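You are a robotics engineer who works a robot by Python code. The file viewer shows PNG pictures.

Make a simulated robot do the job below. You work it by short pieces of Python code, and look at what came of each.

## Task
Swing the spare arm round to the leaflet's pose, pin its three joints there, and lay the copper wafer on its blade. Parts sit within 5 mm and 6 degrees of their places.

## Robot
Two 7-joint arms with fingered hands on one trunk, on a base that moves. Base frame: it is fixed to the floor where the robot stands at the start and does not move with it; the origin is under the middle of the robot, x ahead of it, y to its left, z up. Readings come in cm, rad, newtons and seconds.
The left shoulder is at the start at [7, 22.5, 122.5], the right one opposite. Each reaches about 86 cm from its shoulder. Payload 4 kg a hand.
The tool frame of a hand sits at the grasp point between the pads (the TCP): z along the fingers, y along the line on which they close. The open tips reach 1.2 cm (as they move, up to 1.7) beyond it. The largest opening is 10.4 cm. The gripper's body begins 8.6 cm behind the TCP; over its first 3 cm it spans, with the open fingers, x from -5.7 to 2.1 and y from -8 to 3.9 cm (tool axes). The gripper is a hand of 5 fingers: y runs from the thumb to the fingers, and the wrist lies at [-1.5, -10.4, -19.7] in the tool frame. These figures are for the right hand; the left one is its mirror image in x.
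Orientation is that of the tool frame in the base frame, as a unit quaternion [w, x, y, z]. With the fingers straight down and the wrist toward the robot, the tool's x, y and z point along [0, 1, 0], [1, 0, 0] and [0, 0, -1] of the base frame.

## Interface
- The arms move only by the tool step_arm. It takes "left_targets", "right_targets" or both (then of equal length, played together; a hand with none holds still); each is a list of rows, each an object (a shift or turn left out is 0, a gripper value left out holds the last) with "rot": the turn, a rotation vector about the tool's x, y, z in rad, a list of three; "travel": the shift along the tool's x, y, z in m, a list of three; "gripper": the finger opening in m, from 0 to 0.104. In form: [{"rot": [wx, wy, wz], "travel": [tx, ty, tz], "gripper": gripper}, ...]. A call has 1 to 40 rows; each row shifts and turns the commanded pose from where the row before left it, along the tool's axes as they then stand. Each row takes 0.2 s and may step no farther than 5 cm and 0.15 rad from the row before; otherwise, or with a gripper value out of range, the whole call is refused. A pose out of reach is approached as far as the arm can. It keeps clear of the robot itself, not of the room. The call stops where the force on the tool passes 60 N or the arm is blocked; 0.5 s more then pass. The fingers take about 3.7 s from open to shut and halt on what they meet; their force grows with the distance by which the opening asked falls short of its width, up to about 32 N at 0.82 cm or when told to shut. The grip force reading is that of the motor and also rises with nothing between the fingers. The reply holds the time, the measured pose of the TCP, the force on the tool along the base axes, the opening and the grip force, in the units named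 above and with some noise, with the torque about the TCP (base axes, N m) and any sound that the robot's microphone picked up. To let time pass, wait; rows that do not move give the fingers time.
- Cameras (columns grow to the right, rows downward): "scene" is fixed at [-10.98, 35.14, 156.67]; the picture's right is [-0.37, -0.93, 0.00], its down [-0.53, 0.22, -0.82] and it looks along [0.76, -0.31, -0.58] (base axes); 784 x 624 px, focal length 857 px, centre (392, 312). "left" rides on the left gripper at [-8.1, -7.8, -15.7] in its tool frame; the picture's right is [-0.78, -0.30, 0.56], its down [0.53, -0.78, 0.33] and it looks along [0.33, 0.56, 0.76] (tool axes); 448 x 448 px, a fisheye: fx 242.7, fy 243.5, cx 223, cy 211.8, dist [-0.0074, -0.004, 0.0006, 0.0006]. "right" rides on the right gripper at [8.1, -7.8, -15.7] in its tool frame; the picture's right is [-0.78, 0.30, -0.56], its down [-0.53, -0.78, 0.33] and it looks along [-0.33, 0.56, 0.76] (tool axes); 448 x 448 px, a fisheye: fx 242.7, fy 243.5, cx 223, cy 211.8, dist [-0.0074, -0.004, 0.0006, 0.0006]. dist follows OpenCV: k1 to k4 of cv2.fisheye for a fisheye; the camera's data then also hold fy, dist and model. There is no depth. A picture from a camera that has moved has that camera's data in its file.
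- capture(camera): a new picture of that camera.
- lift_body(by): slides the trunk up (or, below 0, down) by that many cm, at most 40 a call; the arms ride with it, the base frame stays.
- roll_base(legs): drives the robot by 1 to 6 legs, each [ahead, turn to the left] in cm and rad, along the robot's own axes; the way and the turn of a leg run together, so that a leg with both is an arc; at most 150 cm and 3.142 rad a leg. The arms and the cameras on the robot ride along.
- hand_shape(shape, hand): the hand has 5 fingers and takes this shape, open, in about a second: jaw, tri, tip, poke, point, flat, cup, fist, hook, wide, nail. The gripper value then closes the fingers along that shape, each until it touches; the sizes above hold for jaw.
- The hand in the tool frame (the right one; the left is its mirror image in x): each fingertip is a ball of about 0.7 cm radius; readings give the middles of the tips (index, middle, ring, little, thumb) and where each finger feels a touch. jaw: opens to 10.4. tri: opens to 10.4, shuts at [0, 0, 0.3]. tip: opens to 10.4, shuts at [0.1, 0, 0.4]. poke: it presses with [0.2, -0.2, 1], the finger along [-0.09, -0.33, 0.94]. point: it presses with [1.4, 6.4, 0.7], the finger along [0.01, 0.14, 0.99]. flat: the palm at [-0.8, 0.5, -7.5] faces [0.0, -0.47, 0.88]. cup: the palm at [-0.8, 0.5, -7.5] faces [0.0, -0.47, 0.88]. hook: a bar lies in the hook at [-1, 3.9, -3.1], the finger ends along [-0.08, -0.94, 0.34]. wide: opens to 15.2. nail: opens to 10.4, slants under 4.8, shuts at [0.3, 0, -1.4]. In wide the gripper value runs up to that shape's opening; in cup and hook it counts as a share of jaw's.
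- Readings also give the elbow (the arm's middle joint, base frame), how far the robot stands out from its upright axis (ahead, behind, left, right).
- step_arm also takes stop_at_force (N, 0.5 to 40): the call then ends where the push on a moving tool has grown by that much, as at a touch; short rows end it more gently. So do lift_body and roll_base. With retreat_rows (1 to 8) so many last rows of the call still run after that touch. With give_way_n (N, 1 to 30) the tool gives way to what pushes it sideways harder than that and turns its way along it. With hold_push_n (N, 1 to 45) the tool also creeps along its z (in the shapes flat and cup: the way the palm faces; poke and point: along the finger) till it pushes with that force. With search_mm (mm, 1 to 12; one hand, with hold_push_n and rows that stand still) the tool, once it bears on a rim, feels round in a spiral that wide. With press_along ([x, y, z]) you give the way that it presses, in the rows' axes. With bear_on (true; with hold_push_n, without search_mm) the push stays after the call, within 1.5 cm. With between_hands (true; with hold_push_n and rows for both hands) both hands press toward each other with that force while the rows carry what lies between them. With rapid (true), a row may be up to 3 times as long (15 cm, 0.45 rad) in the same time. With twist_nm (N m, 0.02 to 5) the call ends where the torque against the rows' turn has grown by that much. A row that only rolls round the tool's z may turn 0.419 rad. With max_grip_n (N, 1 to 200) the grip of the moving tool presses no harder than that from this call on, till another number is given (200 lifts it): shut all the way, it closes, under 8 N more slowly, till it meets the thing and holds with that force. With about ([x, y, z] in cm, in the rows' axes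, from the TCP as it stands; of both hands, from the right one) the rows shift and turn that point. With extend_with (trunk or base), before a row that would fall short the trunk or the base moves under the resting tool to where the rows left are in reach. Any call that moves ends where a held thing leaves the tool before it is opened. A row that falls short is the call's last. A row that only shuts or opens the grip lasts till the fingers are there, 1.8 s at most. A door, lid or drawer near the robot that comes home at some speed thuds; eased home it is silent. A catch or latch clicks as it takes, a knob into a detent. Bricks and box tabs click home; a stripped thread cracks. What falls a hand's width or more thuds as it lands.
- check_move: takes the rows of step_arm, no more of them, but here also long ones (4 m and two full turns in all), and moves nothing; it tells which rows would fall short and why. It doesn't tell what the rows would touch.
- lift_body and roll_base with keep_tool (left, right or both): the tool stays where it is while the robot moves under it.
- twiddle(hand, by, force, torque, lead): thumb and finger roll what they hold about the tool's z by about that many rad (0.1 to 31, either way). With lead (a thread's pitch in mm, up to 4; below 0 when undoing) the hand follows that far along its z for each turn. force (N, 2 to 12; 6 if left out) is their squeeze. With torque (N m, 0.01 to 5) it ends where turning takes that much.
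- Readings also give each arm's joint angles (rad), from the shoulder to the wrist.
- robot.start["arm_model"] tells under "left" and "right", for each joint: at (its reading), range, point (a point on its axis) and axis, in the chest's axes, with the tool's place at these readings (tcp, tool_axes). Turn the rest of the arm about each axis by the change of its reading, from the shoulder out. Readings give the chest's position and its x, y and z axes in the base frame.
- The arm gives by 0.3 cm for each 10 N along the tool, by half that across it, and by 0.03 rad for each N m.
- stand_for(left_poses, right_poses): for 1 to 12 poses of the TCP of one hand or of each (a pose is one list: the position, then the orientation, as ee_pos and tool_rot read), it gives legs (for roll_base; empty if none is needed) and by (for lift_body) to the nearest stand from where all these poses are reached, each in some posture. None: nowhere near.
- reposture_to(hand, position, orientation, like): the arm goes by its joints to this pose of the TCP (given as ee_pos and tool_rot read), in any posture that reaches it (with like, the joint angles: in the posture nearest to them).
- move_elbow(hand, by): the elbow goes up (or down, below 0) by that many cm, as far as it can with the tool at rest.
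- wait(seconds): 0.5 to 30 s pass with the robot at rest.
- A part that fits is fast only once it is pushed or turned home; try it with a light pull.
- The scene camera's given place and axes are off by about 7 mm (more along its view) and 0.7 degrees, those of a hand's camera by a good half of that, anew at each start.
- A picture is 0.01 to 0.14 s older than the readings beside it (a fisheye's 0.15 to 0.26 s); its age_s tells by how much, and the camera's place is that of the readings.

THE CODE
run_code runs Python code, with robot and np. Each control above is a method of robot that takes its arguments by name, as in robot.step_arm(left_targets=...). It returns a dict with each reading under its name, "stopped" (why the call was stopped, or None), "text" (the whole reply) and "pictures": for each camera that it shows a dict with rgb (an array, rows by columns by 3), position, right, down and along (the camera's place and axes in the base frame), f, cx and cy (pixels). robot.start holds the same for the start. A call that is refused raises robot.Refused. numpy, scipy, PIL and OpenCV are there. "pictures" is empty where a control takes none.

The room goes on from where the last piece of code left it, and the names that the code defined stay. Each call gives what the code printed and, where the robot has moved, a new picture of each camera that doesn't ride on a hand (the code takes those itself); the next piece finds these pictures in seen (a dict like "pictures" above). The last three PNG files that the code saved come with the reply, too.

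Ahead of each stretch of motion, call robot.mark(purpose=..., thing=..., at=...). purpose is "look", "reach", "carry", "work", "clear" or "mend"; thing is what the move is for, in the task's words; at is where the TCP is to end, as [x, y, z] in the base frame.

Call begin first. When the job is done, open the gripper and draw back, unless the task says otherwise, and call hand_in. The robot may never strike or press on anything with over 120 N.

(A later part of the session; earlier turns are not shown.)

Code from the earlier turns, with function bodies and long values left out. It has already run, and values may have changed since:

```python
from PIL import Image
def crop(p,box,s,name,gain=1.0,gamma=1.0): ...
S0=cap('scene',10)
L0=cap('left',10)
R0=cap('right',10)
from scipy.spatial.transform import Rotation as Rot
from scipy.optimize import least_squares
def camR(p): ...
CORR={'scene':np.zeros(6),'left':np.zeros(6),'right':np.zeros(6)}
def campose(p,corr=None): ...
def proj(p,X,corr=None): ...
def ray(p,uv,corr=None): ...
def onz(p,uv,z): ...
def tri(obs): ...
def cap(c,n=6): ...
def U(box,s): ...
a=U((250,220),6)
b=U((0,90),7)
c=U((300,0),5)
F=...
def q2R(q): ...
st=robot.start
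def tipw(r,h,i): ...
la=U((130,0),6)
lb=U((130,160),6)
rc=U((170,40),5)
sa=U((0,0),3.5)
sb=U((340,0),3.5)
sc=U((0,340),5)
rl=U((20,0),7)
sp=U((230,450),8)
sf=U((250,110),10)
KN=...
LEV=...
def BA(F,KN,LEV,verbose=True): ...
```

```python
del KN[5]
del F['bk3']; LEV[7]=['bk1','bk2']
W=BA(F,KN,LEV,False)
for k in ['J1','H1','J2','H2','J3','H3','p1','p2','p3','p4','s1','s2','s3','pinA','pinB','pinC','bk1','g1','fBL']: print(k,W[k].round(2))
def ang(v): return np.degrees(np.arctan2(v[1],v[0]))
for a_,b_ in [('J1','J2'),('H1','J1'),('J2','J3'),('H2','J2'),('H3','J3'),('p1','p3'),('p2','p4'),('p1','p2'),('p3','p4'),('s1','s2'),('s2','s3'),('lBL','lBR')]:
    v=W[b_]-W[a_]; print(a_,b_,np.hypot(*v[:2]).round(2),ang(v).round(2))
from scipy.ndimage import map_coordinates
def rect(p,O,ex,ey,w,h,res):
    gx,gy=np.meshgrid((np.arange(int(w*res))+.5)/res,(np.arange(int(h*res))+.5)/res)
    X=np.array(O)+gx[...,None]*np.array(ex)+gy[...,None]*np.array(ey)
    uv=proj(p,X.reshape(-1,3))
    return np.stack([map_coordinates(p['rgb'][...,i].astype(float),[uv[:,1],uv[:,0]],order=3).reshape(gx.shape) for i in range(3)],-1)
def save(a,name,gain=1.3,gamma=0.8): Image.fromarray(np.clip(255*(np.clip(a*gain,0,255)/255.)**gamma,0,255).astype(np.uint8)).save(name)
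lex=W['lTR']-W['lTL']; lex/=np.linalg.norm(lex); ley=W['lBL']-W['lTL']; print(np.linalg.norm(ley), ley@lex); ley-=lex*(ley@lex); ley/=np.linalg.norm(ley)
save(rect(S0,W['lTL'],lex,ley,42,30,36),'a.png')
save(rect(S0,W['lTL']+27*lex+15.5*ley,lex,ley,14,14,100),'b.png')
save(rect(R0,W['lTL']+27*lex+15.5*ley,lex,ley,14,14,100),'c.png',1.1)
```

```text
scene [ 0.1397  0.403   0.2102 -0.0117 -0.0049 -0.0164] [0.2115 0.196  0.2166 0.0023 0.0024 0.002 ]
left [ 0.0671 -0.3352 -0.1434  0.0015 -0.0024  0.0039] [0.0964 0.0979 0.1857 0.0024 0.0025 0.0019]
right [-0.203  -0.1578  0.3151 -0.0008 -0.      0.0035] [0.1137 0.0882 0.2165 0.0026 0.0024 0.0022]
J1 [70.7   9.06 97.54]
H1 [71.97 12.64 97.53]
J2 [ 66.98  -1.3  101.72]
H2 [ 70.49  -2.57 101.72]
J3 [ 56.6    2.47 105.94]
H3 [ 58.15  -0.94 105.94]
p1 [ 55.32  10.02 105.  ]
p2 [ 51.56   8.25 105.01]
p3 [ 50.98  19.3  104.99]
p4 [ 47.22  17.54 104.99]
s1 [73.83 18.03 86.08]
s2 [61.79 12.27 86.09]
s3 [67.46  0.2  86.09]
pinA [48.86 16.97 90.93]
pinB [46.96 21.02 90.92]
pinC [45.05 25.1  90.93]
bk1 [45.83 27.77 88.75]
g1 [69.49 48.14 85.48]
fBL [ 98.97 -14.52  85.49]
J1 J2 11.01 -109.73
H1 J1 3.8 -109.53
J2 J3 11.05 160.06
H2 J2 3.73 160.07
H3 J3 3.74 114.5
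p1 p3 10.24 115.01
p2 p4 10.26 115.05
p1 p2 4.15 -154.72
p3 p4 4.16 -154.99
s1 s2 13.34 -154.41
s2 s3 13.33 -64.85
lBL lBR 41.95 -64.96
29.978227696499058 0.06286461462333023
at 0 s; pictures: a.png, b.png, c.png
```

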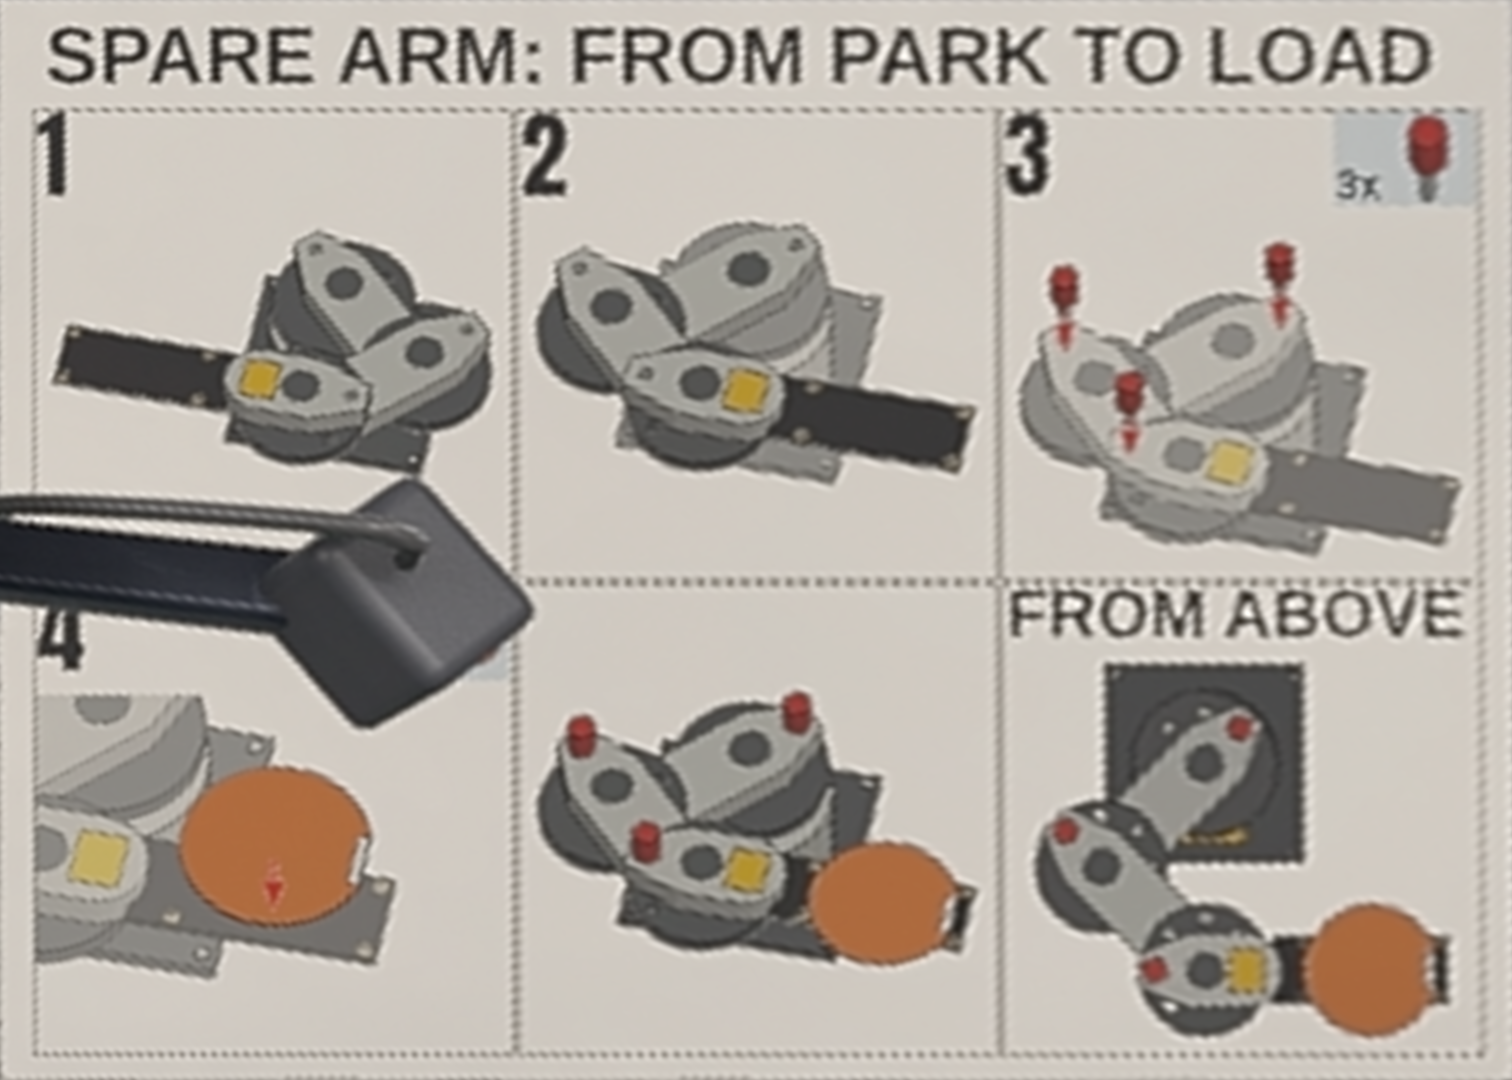

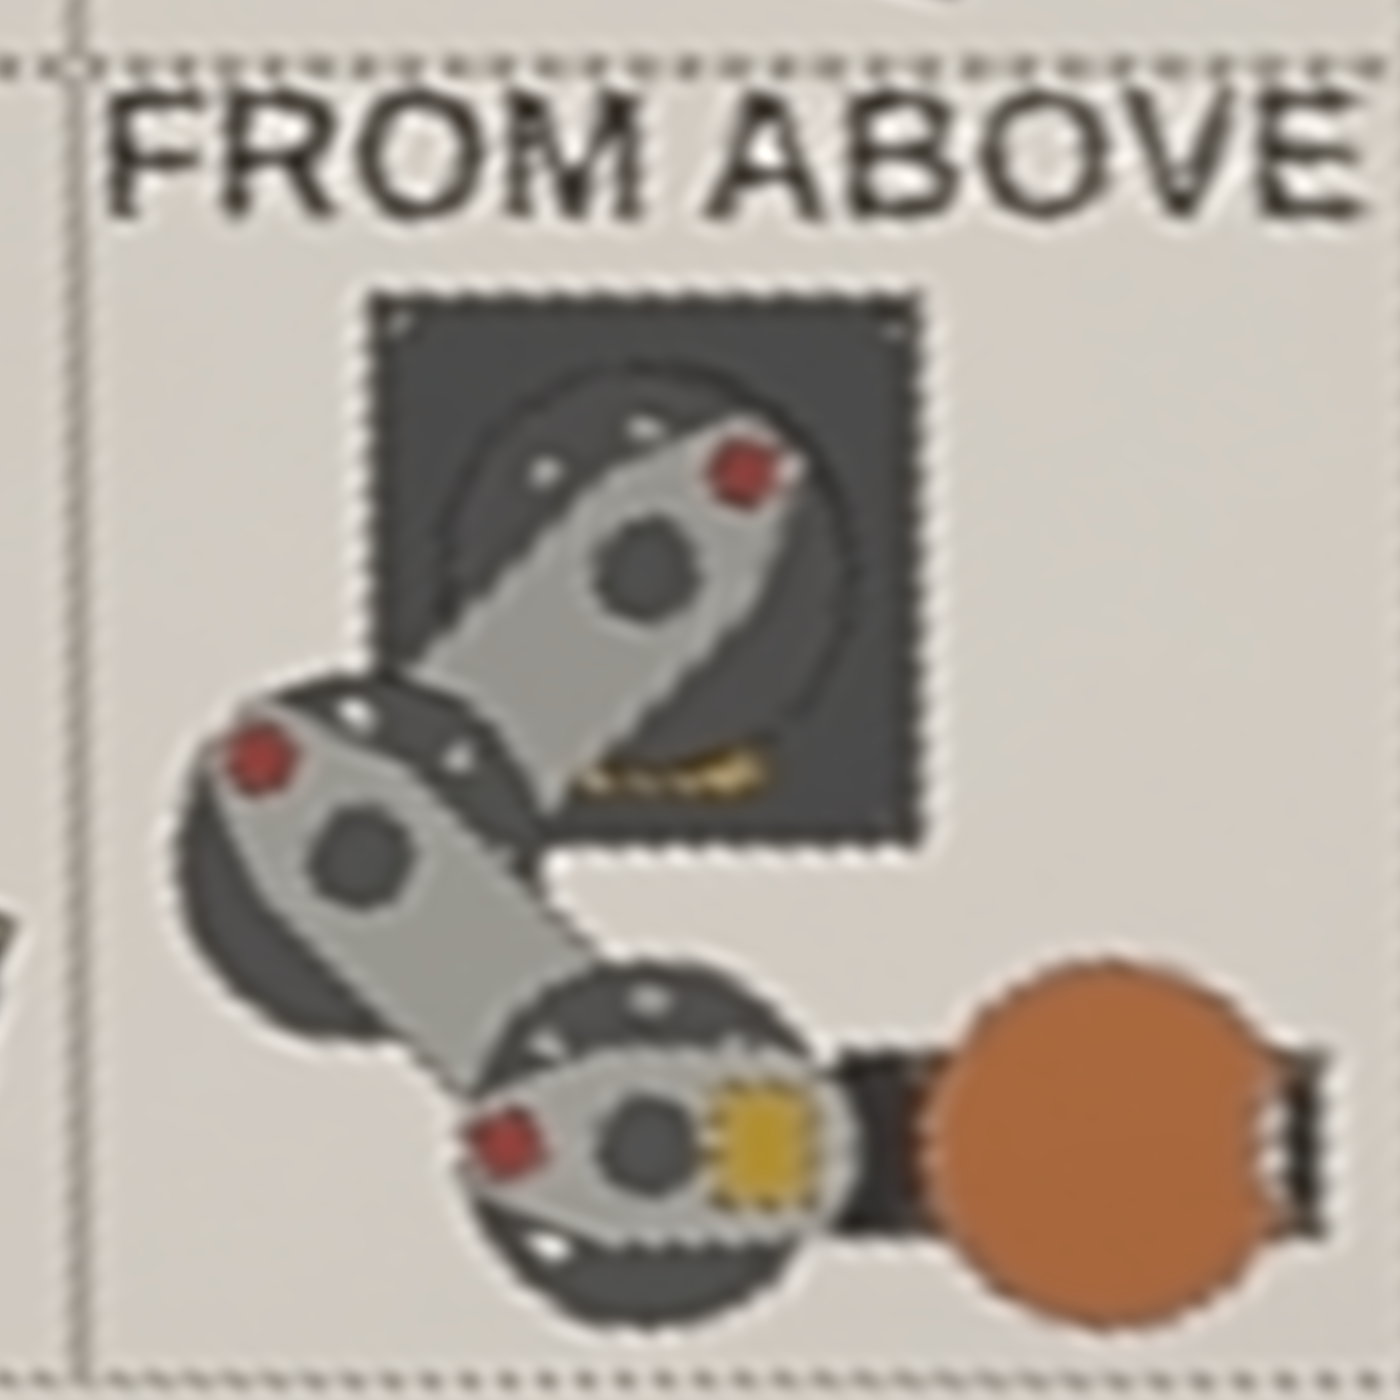

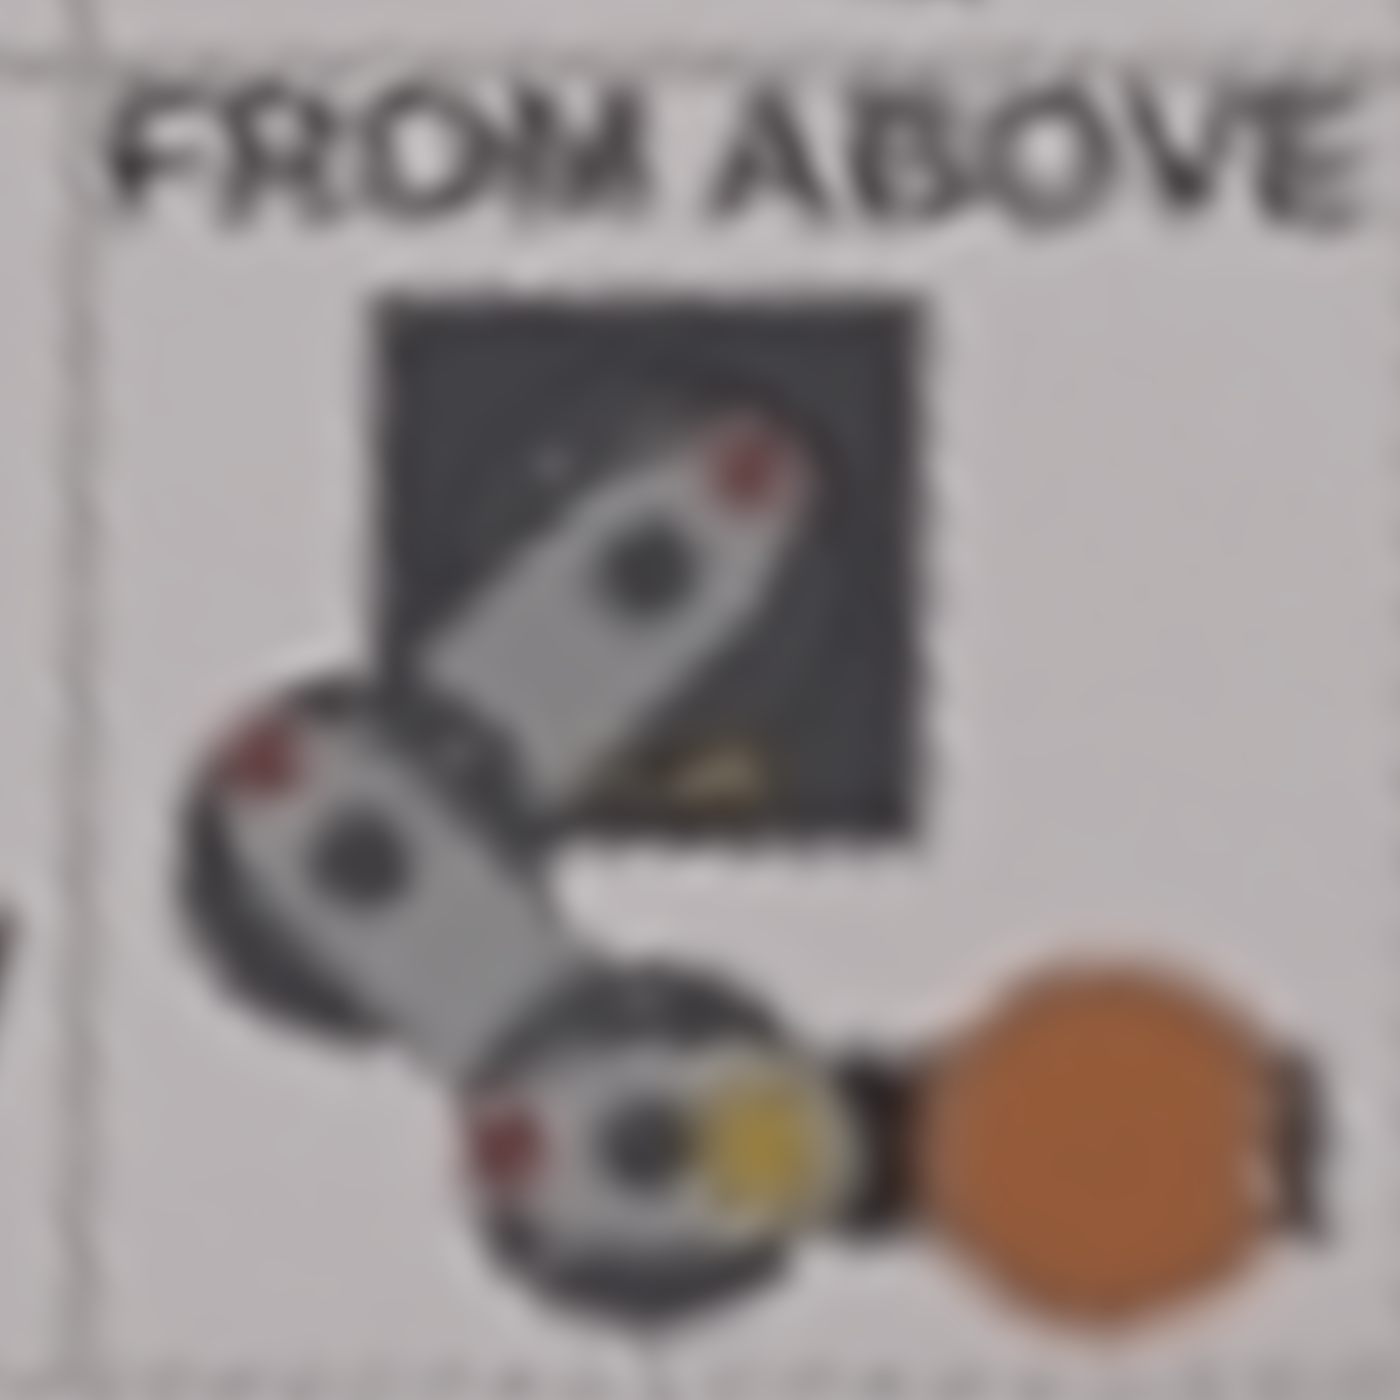

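```python
def samp(img,uv,order=1): return map_coordinates(img,[uv[:,1],uv[:,0]],order=order)
def orange(p):
    a=p['rgb'].astype(float); return (a[...,0]-a[...,2])
def edgepts(p,chan,cuv,angs,rmax,frac=0.5):
    out=[]
    for t in np.radians(angs):
        rr=np.arange(2,rmax,0.1); uv=np.array(cuv)+rr[:,None]*np.array([np.cos(t),np.sin(t)])
        v=samp(chan,uv,3); g=np.gradient(v); i=np.argmin(g); 
        w=np.clip(-g[max(i-15,0):i+16],0,None)**2; out.append((uv[max(i-15,0):i+16]*w[:,None]).sum(0)/w.sum())
    return np.array(out)
eR=edgepts(R0,orange(R0),b(1160,460),list(range(-165,-15,10))+list(range(45,170,10)),24)
eL=edgepts(L0,orange(L0),c(370,242),list(range(70,270,10)),20)
eS=edgepts(S0,orange(S0),a(900,240),list(range(150,320,10)),18)
def fitcirc(obs,x0,fix=None):
    def res(x):
        r=[]
        for p,E in obs:
            for uv in E: X=onz(p,uv,x[2]); r.append(np.hypot(*(X-x[:3])[:2])-x[3])
        if fix:
            for i,v in fix.items(): r.append((x[i]-v)*100)
        return np.array(r)
    s=least_squares(res,x0,loss='soft_l1',f_scale=0.05); return s.x,np.abs(s.fun).mean()
print(fitcirc([(R0,eR),(L0,eL),(S0,eS)],[78,-10,90,5]))
print(fitcirc([(R0,eR),(L0,eL)],[78,-10,90,5]))
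wf,_=fitcirc([(R0,eR),(L0,eL),(S0,eS)],[78,-10,90,5])
def top(p,cx,cy,z,size,res): return rect(p,[cx+size/2,cy+size/2,z],[0,-1,0],[-1,0,0],size,size,res)
save(np.hstack([top(p,wf[0],wf[1],wf[2],16,35) for p in (R0,L0,S0)]),'a.png')
zt=85.5
for uv in [(370,572),(560,396),(760,222),(783,205),(580,133)]: print(onz(S0,uv,zt).round(1))
# heights from vertical edges
def zof(p,uv,xy):
    o,d=ray(p,uv); t=((np.array(xy)-o[:2])@d[:2])/(d[:2]@d[:2]); return (o+t*d).round(2)
X=onz(S0,a(490,508),97.54); print('l1',X,zof(S0,a(494,586),X[:2]))
X=onz(S0,a(1328,428),105.94); print('l3',X,zof(S0,a(1322,510),X[:2]))
X=onz(S0,sp(1088,292),88.75); print('blk',X,zof(S0,sp(1088,474),X[:2]))
save(np.hstack([top(p,55,8,105.94,28,28) for p in (R0,S0)]),'b.png')
crop(S0,(275,25,320,100),16,'c.png',1.4,0.8)
```

```text
(array([83.20900165, -7.12960534, 89.71448726,  4.99561529]), np.float64(0.02614536308195036))
(array([83.23469264, -7.15591764, 89.67698672,  4.99191369]), np.float64(0.020633844913092707))
[39.7 16.9 85.5]
[ 56.1 -14.3  85.5]
[ 82.6 -67.9  85.5]
[ 86.  -75.7  85.5]
[124.  -58.4  85.5]
l1 [68.54516541 11.19527402 97.54      ] [68.54 11.18 95.63]
l3 [ 54.38415786   0.26201767 105.94      ] [ 54.38   0.26 104.2 ]
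blk [47.74548683 14.42554072 88.75      ] [47.75 14.45 85.22]
at 0 s; pictures: a.png, b.png, c.png
```

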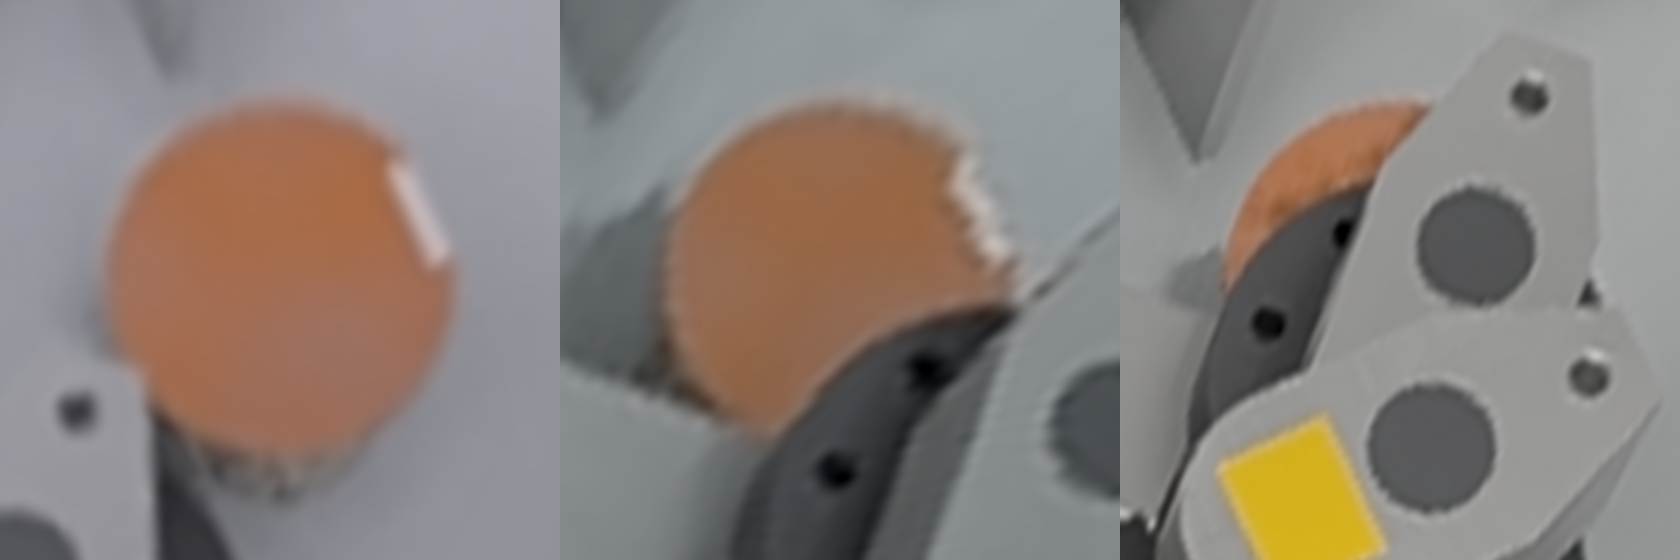

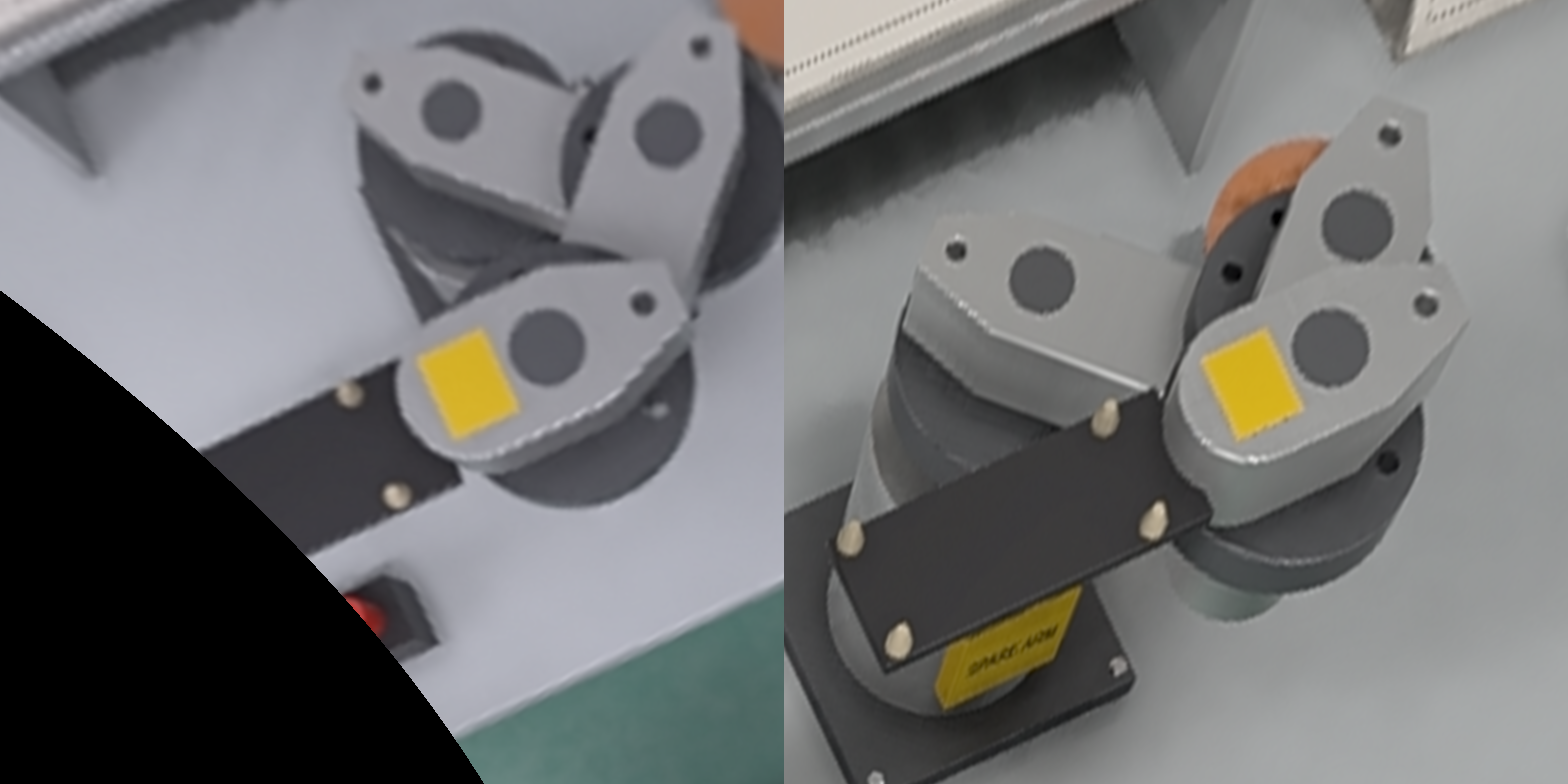

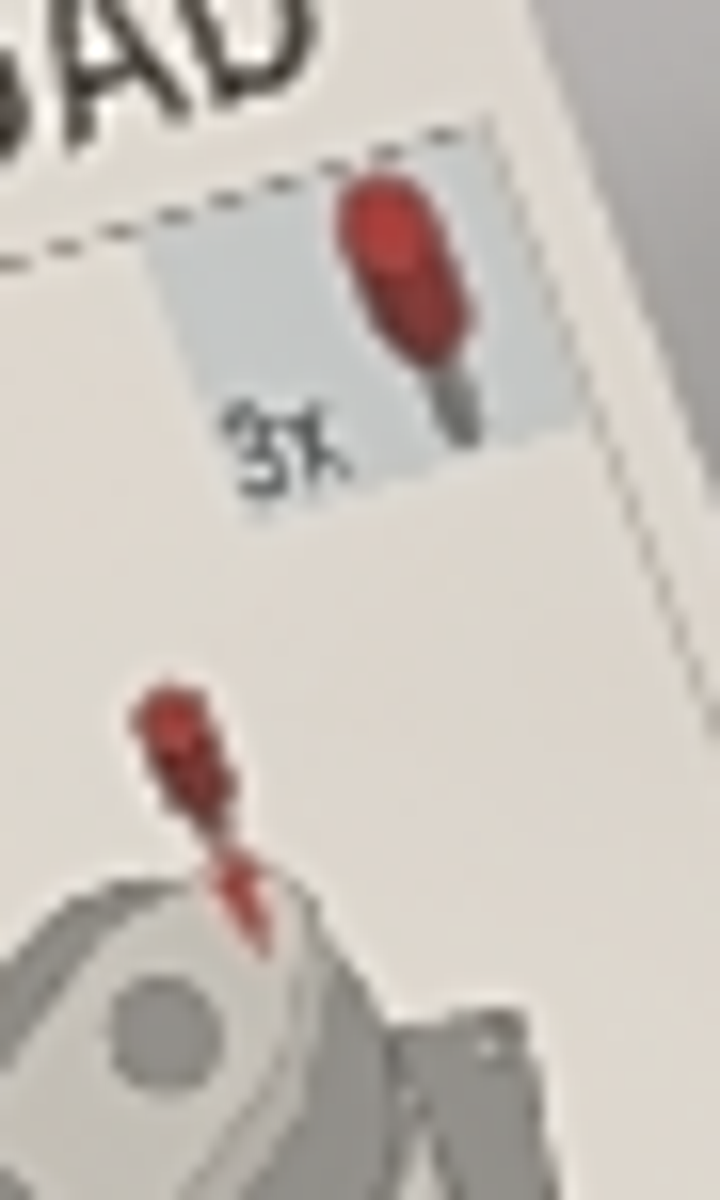

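```python
r=robot.capture(camera='right'); print(r.keys()); print(r['text'])
for i in range(3):
    r=robot.capture(camera='right'); p=r['pictures']['right']; print(p['position'],p['along'],p['right'])
AM=robot.start['arm_model']
def fk(h,q):
    m=AM[h]; R=np.eye(3); t=np.zeros(3); pts=[]
    for i in range(7):
        p=np.array(m['point'][i]); ax=np.array(m['axis'][i]); pts.append(R@p+t)
        Ri=Rot.from_rotvec(ax/np.linalg.norm(ax)*(q[i]-m['at'][i])).as_matrix()
        t=R@(p-Ri@p)+t; R=R@Ri
    return R@np.array(m['tcp'])+t, R@np.array(m['tool_axes']).T, np.array(pts)
def Rz(d): return Rot.from_euler('z',d,degrees=True).as_matrix()
RD=np.array([[0,1,0],[1,0,0],[0,0,-1.]]).T
def down(yaw): return Rz(yaw)@RD
def u(d): return np.array([np.cos(np.radians(d)),np.sin(np.radians(d)),0])
def ik(h,pos,R,q0,chest,CR,w=0.02,qref=None):
    rg=np.array(AM[h]['range']); qref=q0 if qref is None else qref
    def res(q):
        p,Rq,_=fk(h,q); return np.r_[(CR@p+chest-pos),30*Rot.from_matrix((CR@Rq).T@R).as_rotvec(),w*10*(q-qref)]
    s=least_squares(res,np.clip(q0,rg[:,0]+1e-3,rg[:,1]-1e-3),bounds=(rg[:,0],rg[:,1]))
    return s.x,np.linalg.norm(s.fun[:6]),fk(h,s.x)[2]@CR.T+chest
J1=W['J1'].copy(); FR=205.1
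def chain(q1,q2,q3):
    j2=J1+11*u(FR+q1)+[0,0,4.2]; j3=j2+11*u(FR+q1+q2)+[0,0,4.2]
    return dict(J1=J1,J2=j2,J3=j3,H1=J1-3.8*u(FR+q1),H2=j2-3.8*u(FR+q1+q2),H3=j3-3.8*u(FR+q1+q2+q3),Wc=j3+12.5*u(FR+q1+q2+q3))
P0=chain(45,-90,-45); G=chain(-45,90,45); print({k:v.round(2) for k,v in G.items()})
keyp=[('l3a',P0['J3']+1.5*u(115)-[0,0,.6],25),('l3b',P0['J3']+1.5*u(205)-[0,0,.6],115),('l2a',P0['J2']+3*u(160)-[0,0,.6],70),('l2m',chain(0,0,0)['J2']+3*u(205)-[0,0,.6],115),('l2b',G['J2']+3*u(250)-[0,0,.6],160),
('pinA',W['pinA']-[0,0,.7],35),('H1',G['H1']+[0,0,1.5],60),('pinB',W['pinB']-[0,0,.7],35),('H2',G['H2']+[0,0,1.5],60),('pinC',W['pinC']-[0,0,.7],35),('H3',G['H3']+[0,0,1.5],60),('wf',wf[:3],45),('wp',G['Wc']-[0,0,1.2],45)]
for d in (4,10):
    chest=np.array([.968*d,.216*d,122.45]); CR=Rz(25); q=np.array(AM['right']['at']); pp=CR@np.array(AM['right']['tcp'])+chest; yy=25
    print('d',d)
    for n,p,y in keyp:
        for t in (.25,.5,.75,1): q,e,pts=ik('right',pp+(p-pp)*t,down(yy+(y-yy)*t),q,chest,CR)
        pp,yy=p,y
        print(n,q.round(2),round(e,2),'elbow',pts[3].round(0),'wrist',pts[5].round(0))
```

```text
dict_keys(['stopped', 'text', 'taken', 'pictures'])
taken
[ 42.87  -6.51 138.66] [ 0.5563 -0.3323 -0.7617] [ 0.2964 -0.7769  0.5554]
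[ 42.87  -6.51 138.66] [ 0.5563 -0.3323 -0.7617] [ 0.2964 -0.7769  0.5554]
[ 42.87  -6.51 138.66] [ 0.5563 -0.3323 -0.7617] [ 0.2964 -0.7769  0.5554]
{'J1': array([70.7 ,  9.06, 97.54]), 'J2': array([ 60.36,  12.81, 101.74]), 'J3': array([ 56.61,   2.46, 105.94]), 'H1': array([74.27,  7.77, 97.54]), 'H2': array([ 61.65,  16.38, 101.74]), 'H3': array([ 55.  ,   5.91, 105.94]), 'Wc': array([ 61.92,  -8.85, 105.94])}
d 4
l3a [ 1.2   0.94 -1.04  2.25 -2.21  1.63 -2.01] 0.0 elbow [ 48. -32. 116.] wrist [ 47.  -2. 125.]
l3b [ 2.35  0.79 -2.57  2.3  -1.81  0.35 -3.  ] 14.57 elbow [ 46. -30. 138.] wrist [ 47.  -4. 121.]
l2a [ 2.13  1.05 -2.34  1.94 -1.57  0.58 -3.  ] 3.79 elbow [ 46. -35. 131.] wrist [ 58.  -9. 120.]
l2m [ 2.21  0.76 -2.57  2.18 -1.91  0.27 -3.  ] 14.19 elbow [ 48. -28. 136.] wrist [ 50.  -3. 117.]
l2b [ 1.51  0.07 -2.57  0.08 -2.86 -2.01 -2.15] 13.4 elbow [ 50.  -4. 119.] wrist [ 79.   8. 117.]
pinA [ 1.15 -0.04 -2.57  0.03 -2.86 -0.91 -0.77] 29.85 elbow [ 45.  -2. 108.] wrist [71. 11. 96.]
H1 [ 1.44  0.27 -2.57  0.03 -2.86 -1.22 -1.15] 12.14 elbow [ 52. -10. 117.] wrist [ 82.  -6. 114.]
pinB [ 2.09 -0.11 -2.57  1.99 -2.37  0.72 -0.74] 0.01 elbow [ 44.  -0. 137.] wrist [ 39.  14. 110.]
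H2 [ 2.14  0.53 -2.37  1.73 -1.47  0.47 -2.59] 0.01 elbow [ 49. -20. 137.] wrist [ 58.   7. 123.]
pinC [ 1.74  0.12 -2.15  1.89 -2.32  1.11 -1.21] 0.0 elbow [ 50.  -5. 127.] wrist [ 37.  18. 110.]
H3 [ 2.3   0.95 -2.28  2.14 -1.63  0.72 -2.55] 0.0 elbow [ 45. -33. 135.] wrist [ 51.  -4. 127.]
wf [ 1.6   0.91 -2.08  1.24 -1.57  0.45 -3.  ] 4.6 elbow [ 50. -30. 122.] wrist [ 72. -13. 109.]
wp [ 2.06  1.43 -2.03  2.08 -1.71  0.95 -2.79] 0.0 elbow [ 39. -43. 125.] wrist [ 56. -17. 124.]
d 10
l3a [ 1.19  0.96 -1.04  2.45 -2.19  1.73 -1.86] 0.0 elbow [ 54. -31. 116.] wrist [ 47.  -2. 125.]
l3b [ 2.41  0.83 -2.57  2.43 -1.77  0.39 -3.  ] 12.38 elbow [ 51. -30. 139.] wrist [ 49.  -4. 122.]
l2a [ 2.28  1.14 -2.48  2.1  -1.57  0.58 -3.  ] 1.84 elbow [ 49. -37. 131.] wrist [ 60. -10. 121.]
l2m [ 2.26  0.8  -2.57  2.31 -1.88  0.33 -3.  ] 11.98 elbow [ 53. -28. 136.] wrist [ 52.  -3. 118.]
l2b [ 2.21  0.37 -2.57  2.23 -2.29  0.05 -3.  ] 21.72 elbow [ 54. -14. 140.] wrist [ 49.   5. 116.]
pinA [ 1.55  0.44 -2.01  2.22 -2.53  1.36 -1.29] 0.0 elbow [ 59. -14. 121.] wrist [ 41.  10. 110.]
H1 [ 1.74  0.9  -1.92  1.63 -1.57  0.71 -3.  ] 0.15 elbow [ 56. -29. 125.] wrist [ 70.  -2. 119.]
pinB [ 1.37  0.34 -1.83  2.13 -2.55  1.49 -1.4 ] 0.0 elbow [ 58. -11. 116.] wrist [ 39.  14. 110.]
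H2 [ 1.67  0.78 -1.68  1.96 -1.92  0.98 -2.44] 0.0 elbow [ 57. -24. 125.] wrist [ 58.   7. 123.]
pinC [ 1.33  0.21 -1.78  2.02 -2.54  1.54 -1.41] 0.0 elbow [ 56.  -6. 114.] wrist [ 37.  18. 110.]
H3 [ 1.7   1.13 -1.53  2.35 -1.82  1.12 -2.44] 0.0 elbow [ 52. -35. 125.] wrist [ 51.  -4. 127.]
wf [ 1.68  1.03 -2.16  1.43 -1.57  0.44 -3.  ] 2.22 elbow [ 54. -32. 123.] wrist [ 75. -14. 109.]
wp [ 2.14  1.59 -2.06  2.29 -1.77  1.04 -2.73] 0.0 elbow [ 41. -45. 122.] wrist [ 56. -17. 124.]
at 0 s; pictures: none, as the robot has not moved
```

```python
CMD={h:(np.array(st[h+'_ee_pos'],float),down(0)) for h in ('left','right')}
def rows_from(p0,R0_,poses):
    rows=[]
    for ps in poses:
        p,R=ps[0],ps[1]
        row={'travel':(R0_.T@(p-p0)/100).tolist(),'rot':Rot.from_matrix(R0_.T@R).as_rotvec().tolist()}
        if len(ps)>2 and ps[2] is not None: row['gripper']=float(ps[2])/100
        rows.append(row); p0,R0_=p,R
    return rows
Z=np.array([0,0,1.])
keyL=[('pre',np.array([60,20,116.]),-75),('l3u',P0['J3']+1.5*u(115)+5*Z,-155),('l3a',P0['J3']+1.5*u(115)-.6*Z,-155),('l3b',P0['J3']+1.5*u(205)-.6*Z,-65),('l2a',P0['J2']+3*u(160)-.6*Z,-110),('l2m',chain(0,0,0)['J2']+3*u(205)-.6*Z,-65),('l2b',G['J2']+3*u(250)-.6*Z,-20),
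('pinC',W['pinC']-.7*Z,-10),('H1',G['H1']+1.5*Z,-60),('pinB',W['pinB']-.7*Z,-10),('H2',G['H2']+1.5*Z,-60),('pinA',W['pinA']-.7*Z,-10),('H3',G['H3']+1.5*Z,-60)]
keyR=[('wu',wf[:3]+20*Z,25),('wf',wf[:3],25),('wu',wf[:3]+20*Z,25),('wp',G['Wc']-1.2*Z,25)]
for d in (10,15):
    for h,kp in (('left',keyL),('right',keyR)):
        chest=np.array([d,0,122.45]); CR=np.eye(3); q=np.array(AM[h]['at']); pp=np.array(AM[h]['tcp'])+chest; yy=0
        print('d',d,h)
        for n,p,y in kp:
            for t in (.25,.5,.75,1): q,e,pts=ik(h,pp+(p-pp)*t,down(yy+(y-yy)*t),q,chest,CR)
            pp,yy=p,y
            print(n,q.round(2),round(e,2),'elbow',pts[3].round(0),'wrist',pts[5].round(0))
        rows=rows_from(*CMD[h],[(p-[d,0,0],down(y)) for n,p,y in kp])
        print(robot.check_move(**{h+'_targets':rows})['text'])
```

```text
d 10 left
pre [ 1.12  0.67 -0.43  1.73  1.6  -1.86 -0.4 ] 0.0 elbow [ 42.  42. 113.] wrist [ 59.  30. 136.]
l3u [ 1.39  0.26 -1.02  1.37  1.99 -2.01 -1.4 ] 0.0 elbow [ 49.  29. 118.] wrist [ 66.   7. 131.]
l3a [ 1.3   0.29 -1.06  1.4   1.91 -1.95 -1.47] 0.0 elbow [ 48.  30. 115.] wrist [ 66.   7. 125.]
l3b [ 1.14  0.56 -0.98  2.04  1.26 -1.4   0.18] 0.0 elbow [ 44.  39. 111.] wrist [ 52.  12. 125.]
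l2a [ 1.21  0.27 -0.99  1.27  1.63 -1.57 -1.01] 0.0 elbow [ 48.  30. 112.] wrist [ 69.   9. 121.]
l2m [ 1.01  0.56 -0.93  1.96  1.2  -1.37  0.03] 0.0 elbow [ 42.  39. 108.] wrist [ 55.  13. 121.]
l2b [ 0.94  0.64 -0.89  2.15  0.77 -1.61  0.79] 0.0 elbow [ 40.  41. 107.] wrist [ 50.  15. 121.]
pinC [ 0.29  1.41 -0.85  2.51  0.45 -1.04  1.12] 0.84 elbow [ 20.  55. 116.] wrist [ 36.  29. 110.]
H1 [ 1.14  0.42 -0.93  1.28  1.29 -1.26 -0.39] 0.0 elbow [ 46.  34. 111.] wrist [ 70.  18. 119.]
pinB [ 0.3   1.14 -0.79  2.51  0.43 -1.3   1.03] 0.04 elbow [ 23.  52. 109.] wrist [ 37.  24. 110.]
H2 [ 0.95  0.81 -0.73  1.88  1.39 -1.39 -0.21] 0.0 elbow [ 37.  45. 110.] wrist [ 58.  26. 123.]
pinA [ 0.34  0.89 -0.78  2.46  0.38 -1.48  0.94] 0.0 elbow [ 26.  47. 102.] wrist [ 39.  20. 110.]
H3 [ 1.    0.55 -0.72  2.11  1.22 -1.61  0.18] 0.0 elbow [ 42.  39. 108.] wrist [ 51.  16. 127.]
left hand would fall short: row 8 (row 8: joint 4 at its end (1 is at the shoulder); short by 4.3 cm and 0.035 rad; another posture of the arm reaches the last pose; with extend_with the robot looks for a place from which the rows are in reach)
left fingertips at the last pose, as now bent (base frame): [[47.3, 0.5, 107.2], [48.8, 1.3, 107.1], [50.4, 2.1, 107.5], [51.5, 3.1, 109.4], [42.0, 11.0, 107.3]]
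d 10 right
wu [ 1.47  0.25 -1.07  0.96 -2.06  1.26 -2.95] 0.0 elbow [ 49. -29. 120.] wrist [ 74. -13. 129.]
wf [ 1.18  0.23 -1.15  0.88 -2.17  0.92 -2.97] 0.0 elbow [ 47. -28. 111.] wrist [ 74. -13. 109.]
wu [ 1.47  0.25 -1.07  0.96 -2.06  1.26 -2.95] 0.0 elbow [ 49. -29. 120.] wrist [ 74. -13. 129.]
wp [ 1.21  0.68 -1.08  2.04 -2.17  1.47 -2.37] 0.0 elbow [ 42. -42. 114.] wrist [ 53. -15. 124.]
every row is in reach
right fingertips at the last pose, as now bent (base frame): [[56.9, -6.0, 104.4], [57.7, -7.5, 104.3], [58.4, -9.0, 104.7], [58.8, -10.4, 106.6], [46.5, -11.5, 104.5]]
d 15 left
pre [ 1.06  0.75 -0.37  1.92  1.68 -1.85 -0.28] 0.0 elbow [ 44.  44. 112.] wrist [ 59.  30. 136.]
l3u [ 1.29  0.28 -0.92  1.6   2.   -2.01 -1.21] 0.0 elbow [ 53.  30. 115.] wrist [ 66.   7. 131.]
l3a [ 1.19  0.31 -0.96  1.63  1.9  -1.96 -1.29] 0.0 elbow [ 52.  31. 112.] wrist [ 66.   7. 125.]
l3b [ 1.02  0.52 -0.86  2.22  1.19 -1.54  0.28] 0.0 elbow [ 48.  38. 108.] wrist [ 52.  12. 125.]
l2a [ 1.08  0.31 -0.89  1.53  1.56 -1.61 -0.86] 0.0 elbow [ 51.  31. 109.] wrist [ 69.   9. 121.]
l2m [ 0.88  0.53 -0.82  2.14  1.11 -1.5   0.11] 0.0 elbow [ 45.  38. 105.] wrist [ 55.  13. 121.]
l2b [ 0.79  0.6  -0.77  2.33  0.7  -1.77  0.79] 0.0 elbow [ 43.  40. 104.] wrist [ 50.  15. 121.]
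pinC [-0.56  1.02  0.05  2.51  0.55 -1.09  0.62] 4.26 elbow [ 15.  51. 107.] wrist [ 39.  31. 108.]
H1 [ 0.89  0.35 -0.59  1.54  1.03 -1.51 -0.35] 0.0 elbow [ 48.  33. 104.] wrist [ 70.  18. 119.]
pinB [-0.25  0.65 -0.16  2.51  0.39 -1.46  0.44] 3.83 elbow [17. 42. 96.] wrist [ 41.  25. 108.]
H2 [ 0.65  0.58 -0.29  2.08  1.2  -1.75 -0.21] 0.0 elbow [ 40.  40. 101.] wrist [ 58.  26. 123.]
pinA [-0.1   0.48 -0.35  2.51  0.2  -1.62  0.45] 2.41 elbow [21. 37. 93.] wrist [ 41.  20. 109.]
H3 [ 0.75  0.26 -0.42  2.29  1.03 -2.01  0.14] 0.0 elbow [ 45.  30. 100.] wrist [ 51.  16. 127.]
left hand would fall short: row 8, 9, 10, 11, 12, 13 (row 8: joint 4 at its end (1 is at the shoulder); short by 15.4 cm and 0.122 rad; another posture of the arm reaches the last pose; with extend_with the robot looks for a place from which the rows are in reach)
left fingertips at the last pose, as now bent (base frame): [[42.3, 0.5, 107.2], [43.8, 1.3, 107.1], [45.4, 2.1, 107.5], [46.5, 3.1, 109.4], [37.0, 11.0, 107.3]]
d 15 right
wu [ 1.42  0.37 -1.08  1.28 -2.08  1.34 -2.77] 0.0 elbow [ 53. -33. 119.] wrist [ 74. -13. 129.]
wf [ 1.12  0.37 -1.19  1.22 -2.26  0.99 -2.76] 0.0 elbow [ 51. -33. 109.] wrist [ 74. -13. 109.]
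wu [ 1.42  0.37 -1.08  1.28 -2.08  1.34 -2.77] 0.0 elbow [ 53. -33. 119.] wrist [ 74. -13. 129.]
wp [ 1.2   0.73 -1.08  2.22 -2.18  1.53 -2.25] 0.0 elbow [ 46. -43. 114.] wrist [ 53. -15. 124.]
every row is in reach
right fingertips at the last pose, as now bent (base frame): [[51.9, -6.0, 104.4], [52.7, -7.5, 104.3], [53.4, -9.0, 104.7], [53.8, -10.5, 106.6], [41.5, -11.5, 104.5]]
at 0 s; pictures: scene
```

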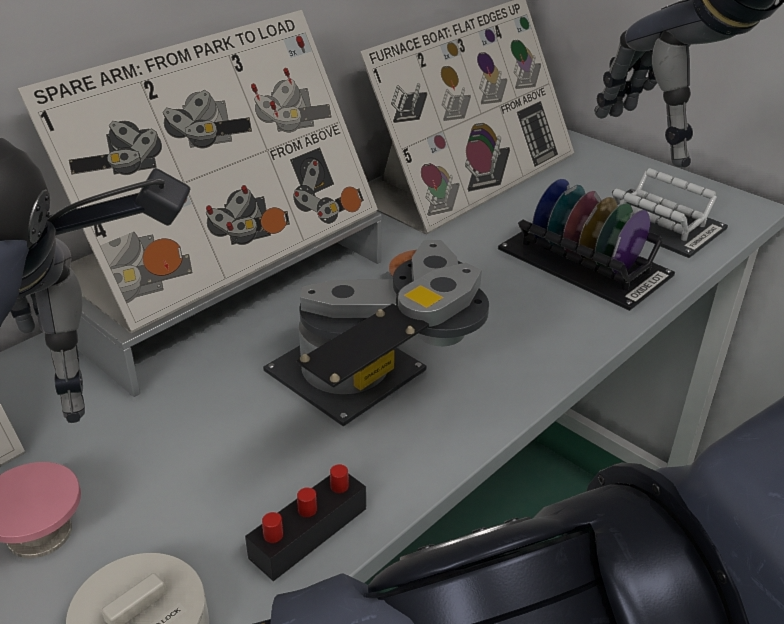

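```python
for d in (0,4,6):
    rows=rows_from(*CMD['left'],[(p-[d,0,0],down(y)) for n,p,y in keyL])
    print(d,robot.check_move(left_targets=rows)['text'].split('\n')[0])
d=5;h='left'
chest=np.array([d,0,122.45]); CR=np.eye(3); q=np.array(AM[h]['at']); pp=np.array(AM[h]['tcp'])+chest; yy=0
for n,p,y in keyL:
    for t in (.25,.5,.75,1): q,e,pts=ik(h,pp+(p-pp)*t,down(yy+(y-yy)*t),q,chest,CR)
    pp,yy=p,y
    print(n,q.round(2),round(e,2),'elbow',pts[3].round(0),'wrist',pts[5].round(0))
def yawof(R): return ang(R[:,1])
def ease(n,ramp=3):
    v=np.minimum(1,np.minimum((np.arange(n)+.7)/ramp,(n-np.arange(n)-.3)/ramp)); return np.cumsum(v)/v.sum()
def spline(h,way,step=3.0,rstep=0.14,blend=4.0,ramp=3):
    """way: list of (pos,yaw); rounded corners, eased ends"""
    p0,R0_=CMD[h]; k=step/np.degrees(rstep)
    y0=yawof(R0_); y0+=360*np.round((way[0][1]-y0)/360)
    V=[np.r_[p0,y0*k]]+[np.r_[p,y*k] for p,y in way]; pts=[V[0]]
    for i in range(1,len(V)-1):
        a_,b_=V[i-1]-V[i],V[i+1]-V[i]; la_,lb_=np.linalg.norm(a_),np.linalg.norm(b_)
        A=V[i]+a_*min(blend/la_,.5); B=V[i]+b_*min(blend/lb_,.5)
        pts+=[(1-t)**2*A+2*t*(1-t)*V[i]+t*t*B for t in np.linspace(0,1,12)]
    pts=np.array(pts+[V[-1]]); dd=np.diff(pts,axis=0)
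    s=np.r_[0,np.cumsum(np.maximum(np.linalg.norm(dd[:,:3],axis=1),np.abs(dd[:,3]))+1e-9)]
    n=1
    while np.diff(np.r_[0,ease(n,ramp)]).max()*s[-1]>step: n+=1
    Q=np.array([np.interp(ease(n,ramp)*s[-1],s,pts[:,j]) for j in range(4)]).T
    return [[q[:3],down(q[3]/k),None] for q in Q]
LAST=st
def brief(r,h):
    R=q2R(r[h+'_tool_rot'])
    print('t',r['time'],'stopped',r['stopped'],'| pos',r[h+'_ee_pos'],'yaw',round(yawof(R),2),'z',R[:2,2].round(3),'| cmd',CMD[h][0].round(2),round(yawof(CMD[h][1]),2))
    o='right' if h=='left' else 'left'
    print('\n'.join(l for l in r['text'].split('\n') if not l.startswith((o+'_','chest','stands','trunk','robot x','time',h+'_ee_pos',h+'_tool_rot'))))
def go(h,poses,grip=None,quiet=False,**kw):
    global LAST
    if grip is not None: poses=[list(p) for p in poses]; poses[0]=[poses[0][0],poses[0][1],grip]
    r=robot.step_arm(**{h+'_targets':rows_from(*CMD[h],poses)},**kw); LAST=r
    if r['stopped'] or 'hold_push_n' in kw or 'give_way_n' in kw: CMD[h]=(np.array(r[h+'_ee_pos'],float),q2R(r[h+'_tool_rot']))
    else: CMD[h]=(np.array(poses[-1][0],float),poses[-1][1])
    if not quiet: brief(r,h)
    return r
def chk(h,poses): print(len(poses),robot.check_move(**{h+'_targets':rows_from(*CMD[h],poses)})['text'].split('\n')[0])
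```

```text
0 every row is in reach
4 every row is in reach
6 every row is in reach
pre [ 1.2   0.59 -0.48  1.52  1.52 -1.85 -0.53] 0.0 elbow [ 39.  40. 114.] wrist [ 59.  30. 136.]
l3u [ 1.51  0.2  -1.16  1.08  2.01 -2.01 -1.61] 0.0 elbow [ 45.  27. 121.] wrist [ 66.   7. 131.]
l3a [ 1.42  0.22 -1.2   1.12  1.95 -1.94 -1.67] 0.0 elbow [ 44.  28. 118.] wrist [ 66.   7. 125.]
l3b [ 1.31  0.58 -1.16  1.85  1.38 -1.24  0.08] 0.0 elbow [ 40.  39. 116.] wrist [ 52.  12. 125.]
l2a [ 1.34  0.18 -1.11  0.95  1.74 -1.53 -1.2 ] 0.0 elbow [ 44.  27. 116.] wrist [ 69.   9. 121.]
l2m [ 1.19  0.56 -1.11  1.76  1.32 -1.22 -0.06] 0.0 elbow [ 39.  39. 112.] wrist [ 55.  13. 121.]
l2b [ 1.13  0.67 -1.09  1.97  0.86 -1.42  0.79] 0.0 elbow [ 37.  42. 112.] wrist [ 50.  15. 121.]
pinC [ 0.69  1.34 -1.15  2.4   0.54 -1.05  1.09] 0.0 elbow [ 19.  54. 116.] wrist [ 35.  28. 110.]
H1 [ 1.29  0.32 -1.07  0.95  1.44 -1.18 -0.56] 0.0 elbow [ 43.  31. 115.] wrist [ 70.  18. 119.]
pinB [ 0.6   1.12 -1.    2.37  0.53 -1.24  1.03] 0.0 elbow [ 22.  51. 110.] wrist [ 37.  24. 110.]
H2 [ 1.11  0.77 -0.9   1.67  1.46 -1.31 -0.3 ] 0.0 elbow [ 35.  44. 113.] wrist [ 58.  26. 123.]
pinA [ 0.58  0.91 -0.94  2.31  0.48 -1.39  0.97] 0.0 elbow [ 25.  48. 105.] wrist [ 39.  20. 110.]
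H3 [ 1.13  0.58 -0.85  1.92  1.28 -1.47  0.08] 0.0 elbow [ 38.  39. 111.] wrist [ 51.  16. 127.]
at 0 s; pictures: scene
```

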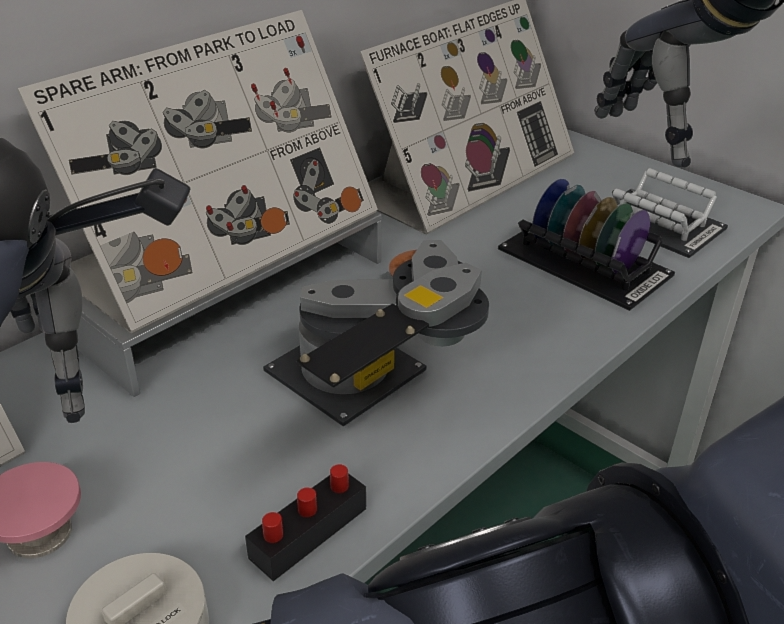

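```python
g3=P0['J3']+2.0*u(115.1)
robot.mark(purpose='reach',thing='spare arm',at=(g3-0.3*Z).tolist())
r=robot.roll_base(legs=[[6,0]]); print(r['text'])
for h in ('left','right'): CMD[h]=(np.array(r[h+'_ee_pos'],float),q2R(r[h+'_tool_rot']))
S1=cap('scene'); L1=cap('left'); R1=cap('right'); st1=r
ps=spline('left',[(g3+3.5*Z,-154.9)])
chk('left',ps)
```

```text
time: 1.6
left_ee_pos: [52.91, 39.48, 113.6]
left_tool_rot: [0.0, 0.707, 0.708, 0.0]
left_wrist_force: [-0.2, 0.1, 0.2]
left_torque: [-0.02, 0.02, 0.03]
left_width: 10.39
left_grip_force: 0.0
left_shape: jaw
left_fingertips: [[-0.52, 5.81, 0.35], [1.09, 5.91, 0.34], [2.8, 6.03, -0.04], [4.32, 5.69, -1.89], [0.09, -5.91, 0.17]]
left_joint angles: [0.62, 1.26, -0.068, 2.068, 1.253, -1.637, 0.492]
left_elbow: [20.89, 53.8, 115.56]
right_ee_pos: [56.86, -14.64, 123.06]
right_tool_rot: [0.0, 0.707, 0.707, -0.001]
right_wrist_force: [-1.0, -0.8, -0.7]
right_torque: [-0.02, -0.03, -0.04]
right_width: 10.37
right_grip_force: 0.0
right_shape: jaw
right_fingertips: [[0.63, 5.81, 0.3], [-1.1, 5.89, 0.43], [-2.81, 5.91, 0.02], [-4.26, 5.68, -1.93], [-0.08, -6.01, 0.25]]
right_joint angles: [1.613, 0.637, -0.93, 1.941, -1.951, 1.951, -2.068]
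right_elbow: [40.18, -40.73, 124.83]
trunk travel left (down, up): [-72.0, 22.0]
robot x, y, heading: [5.94, 0.09, -0.002]
stands out: [58.4, 27.0, 61.5, 48.5]
chest position: [6.14, 0.1, 122.54]
chest axes: [[1.0, 0.0, -0.0006], [0.0, 1.0, -0.0001], [0.0006, 0.0001, 1.0]]
22 every row is in reach
at 2 s; pictures: scene
```

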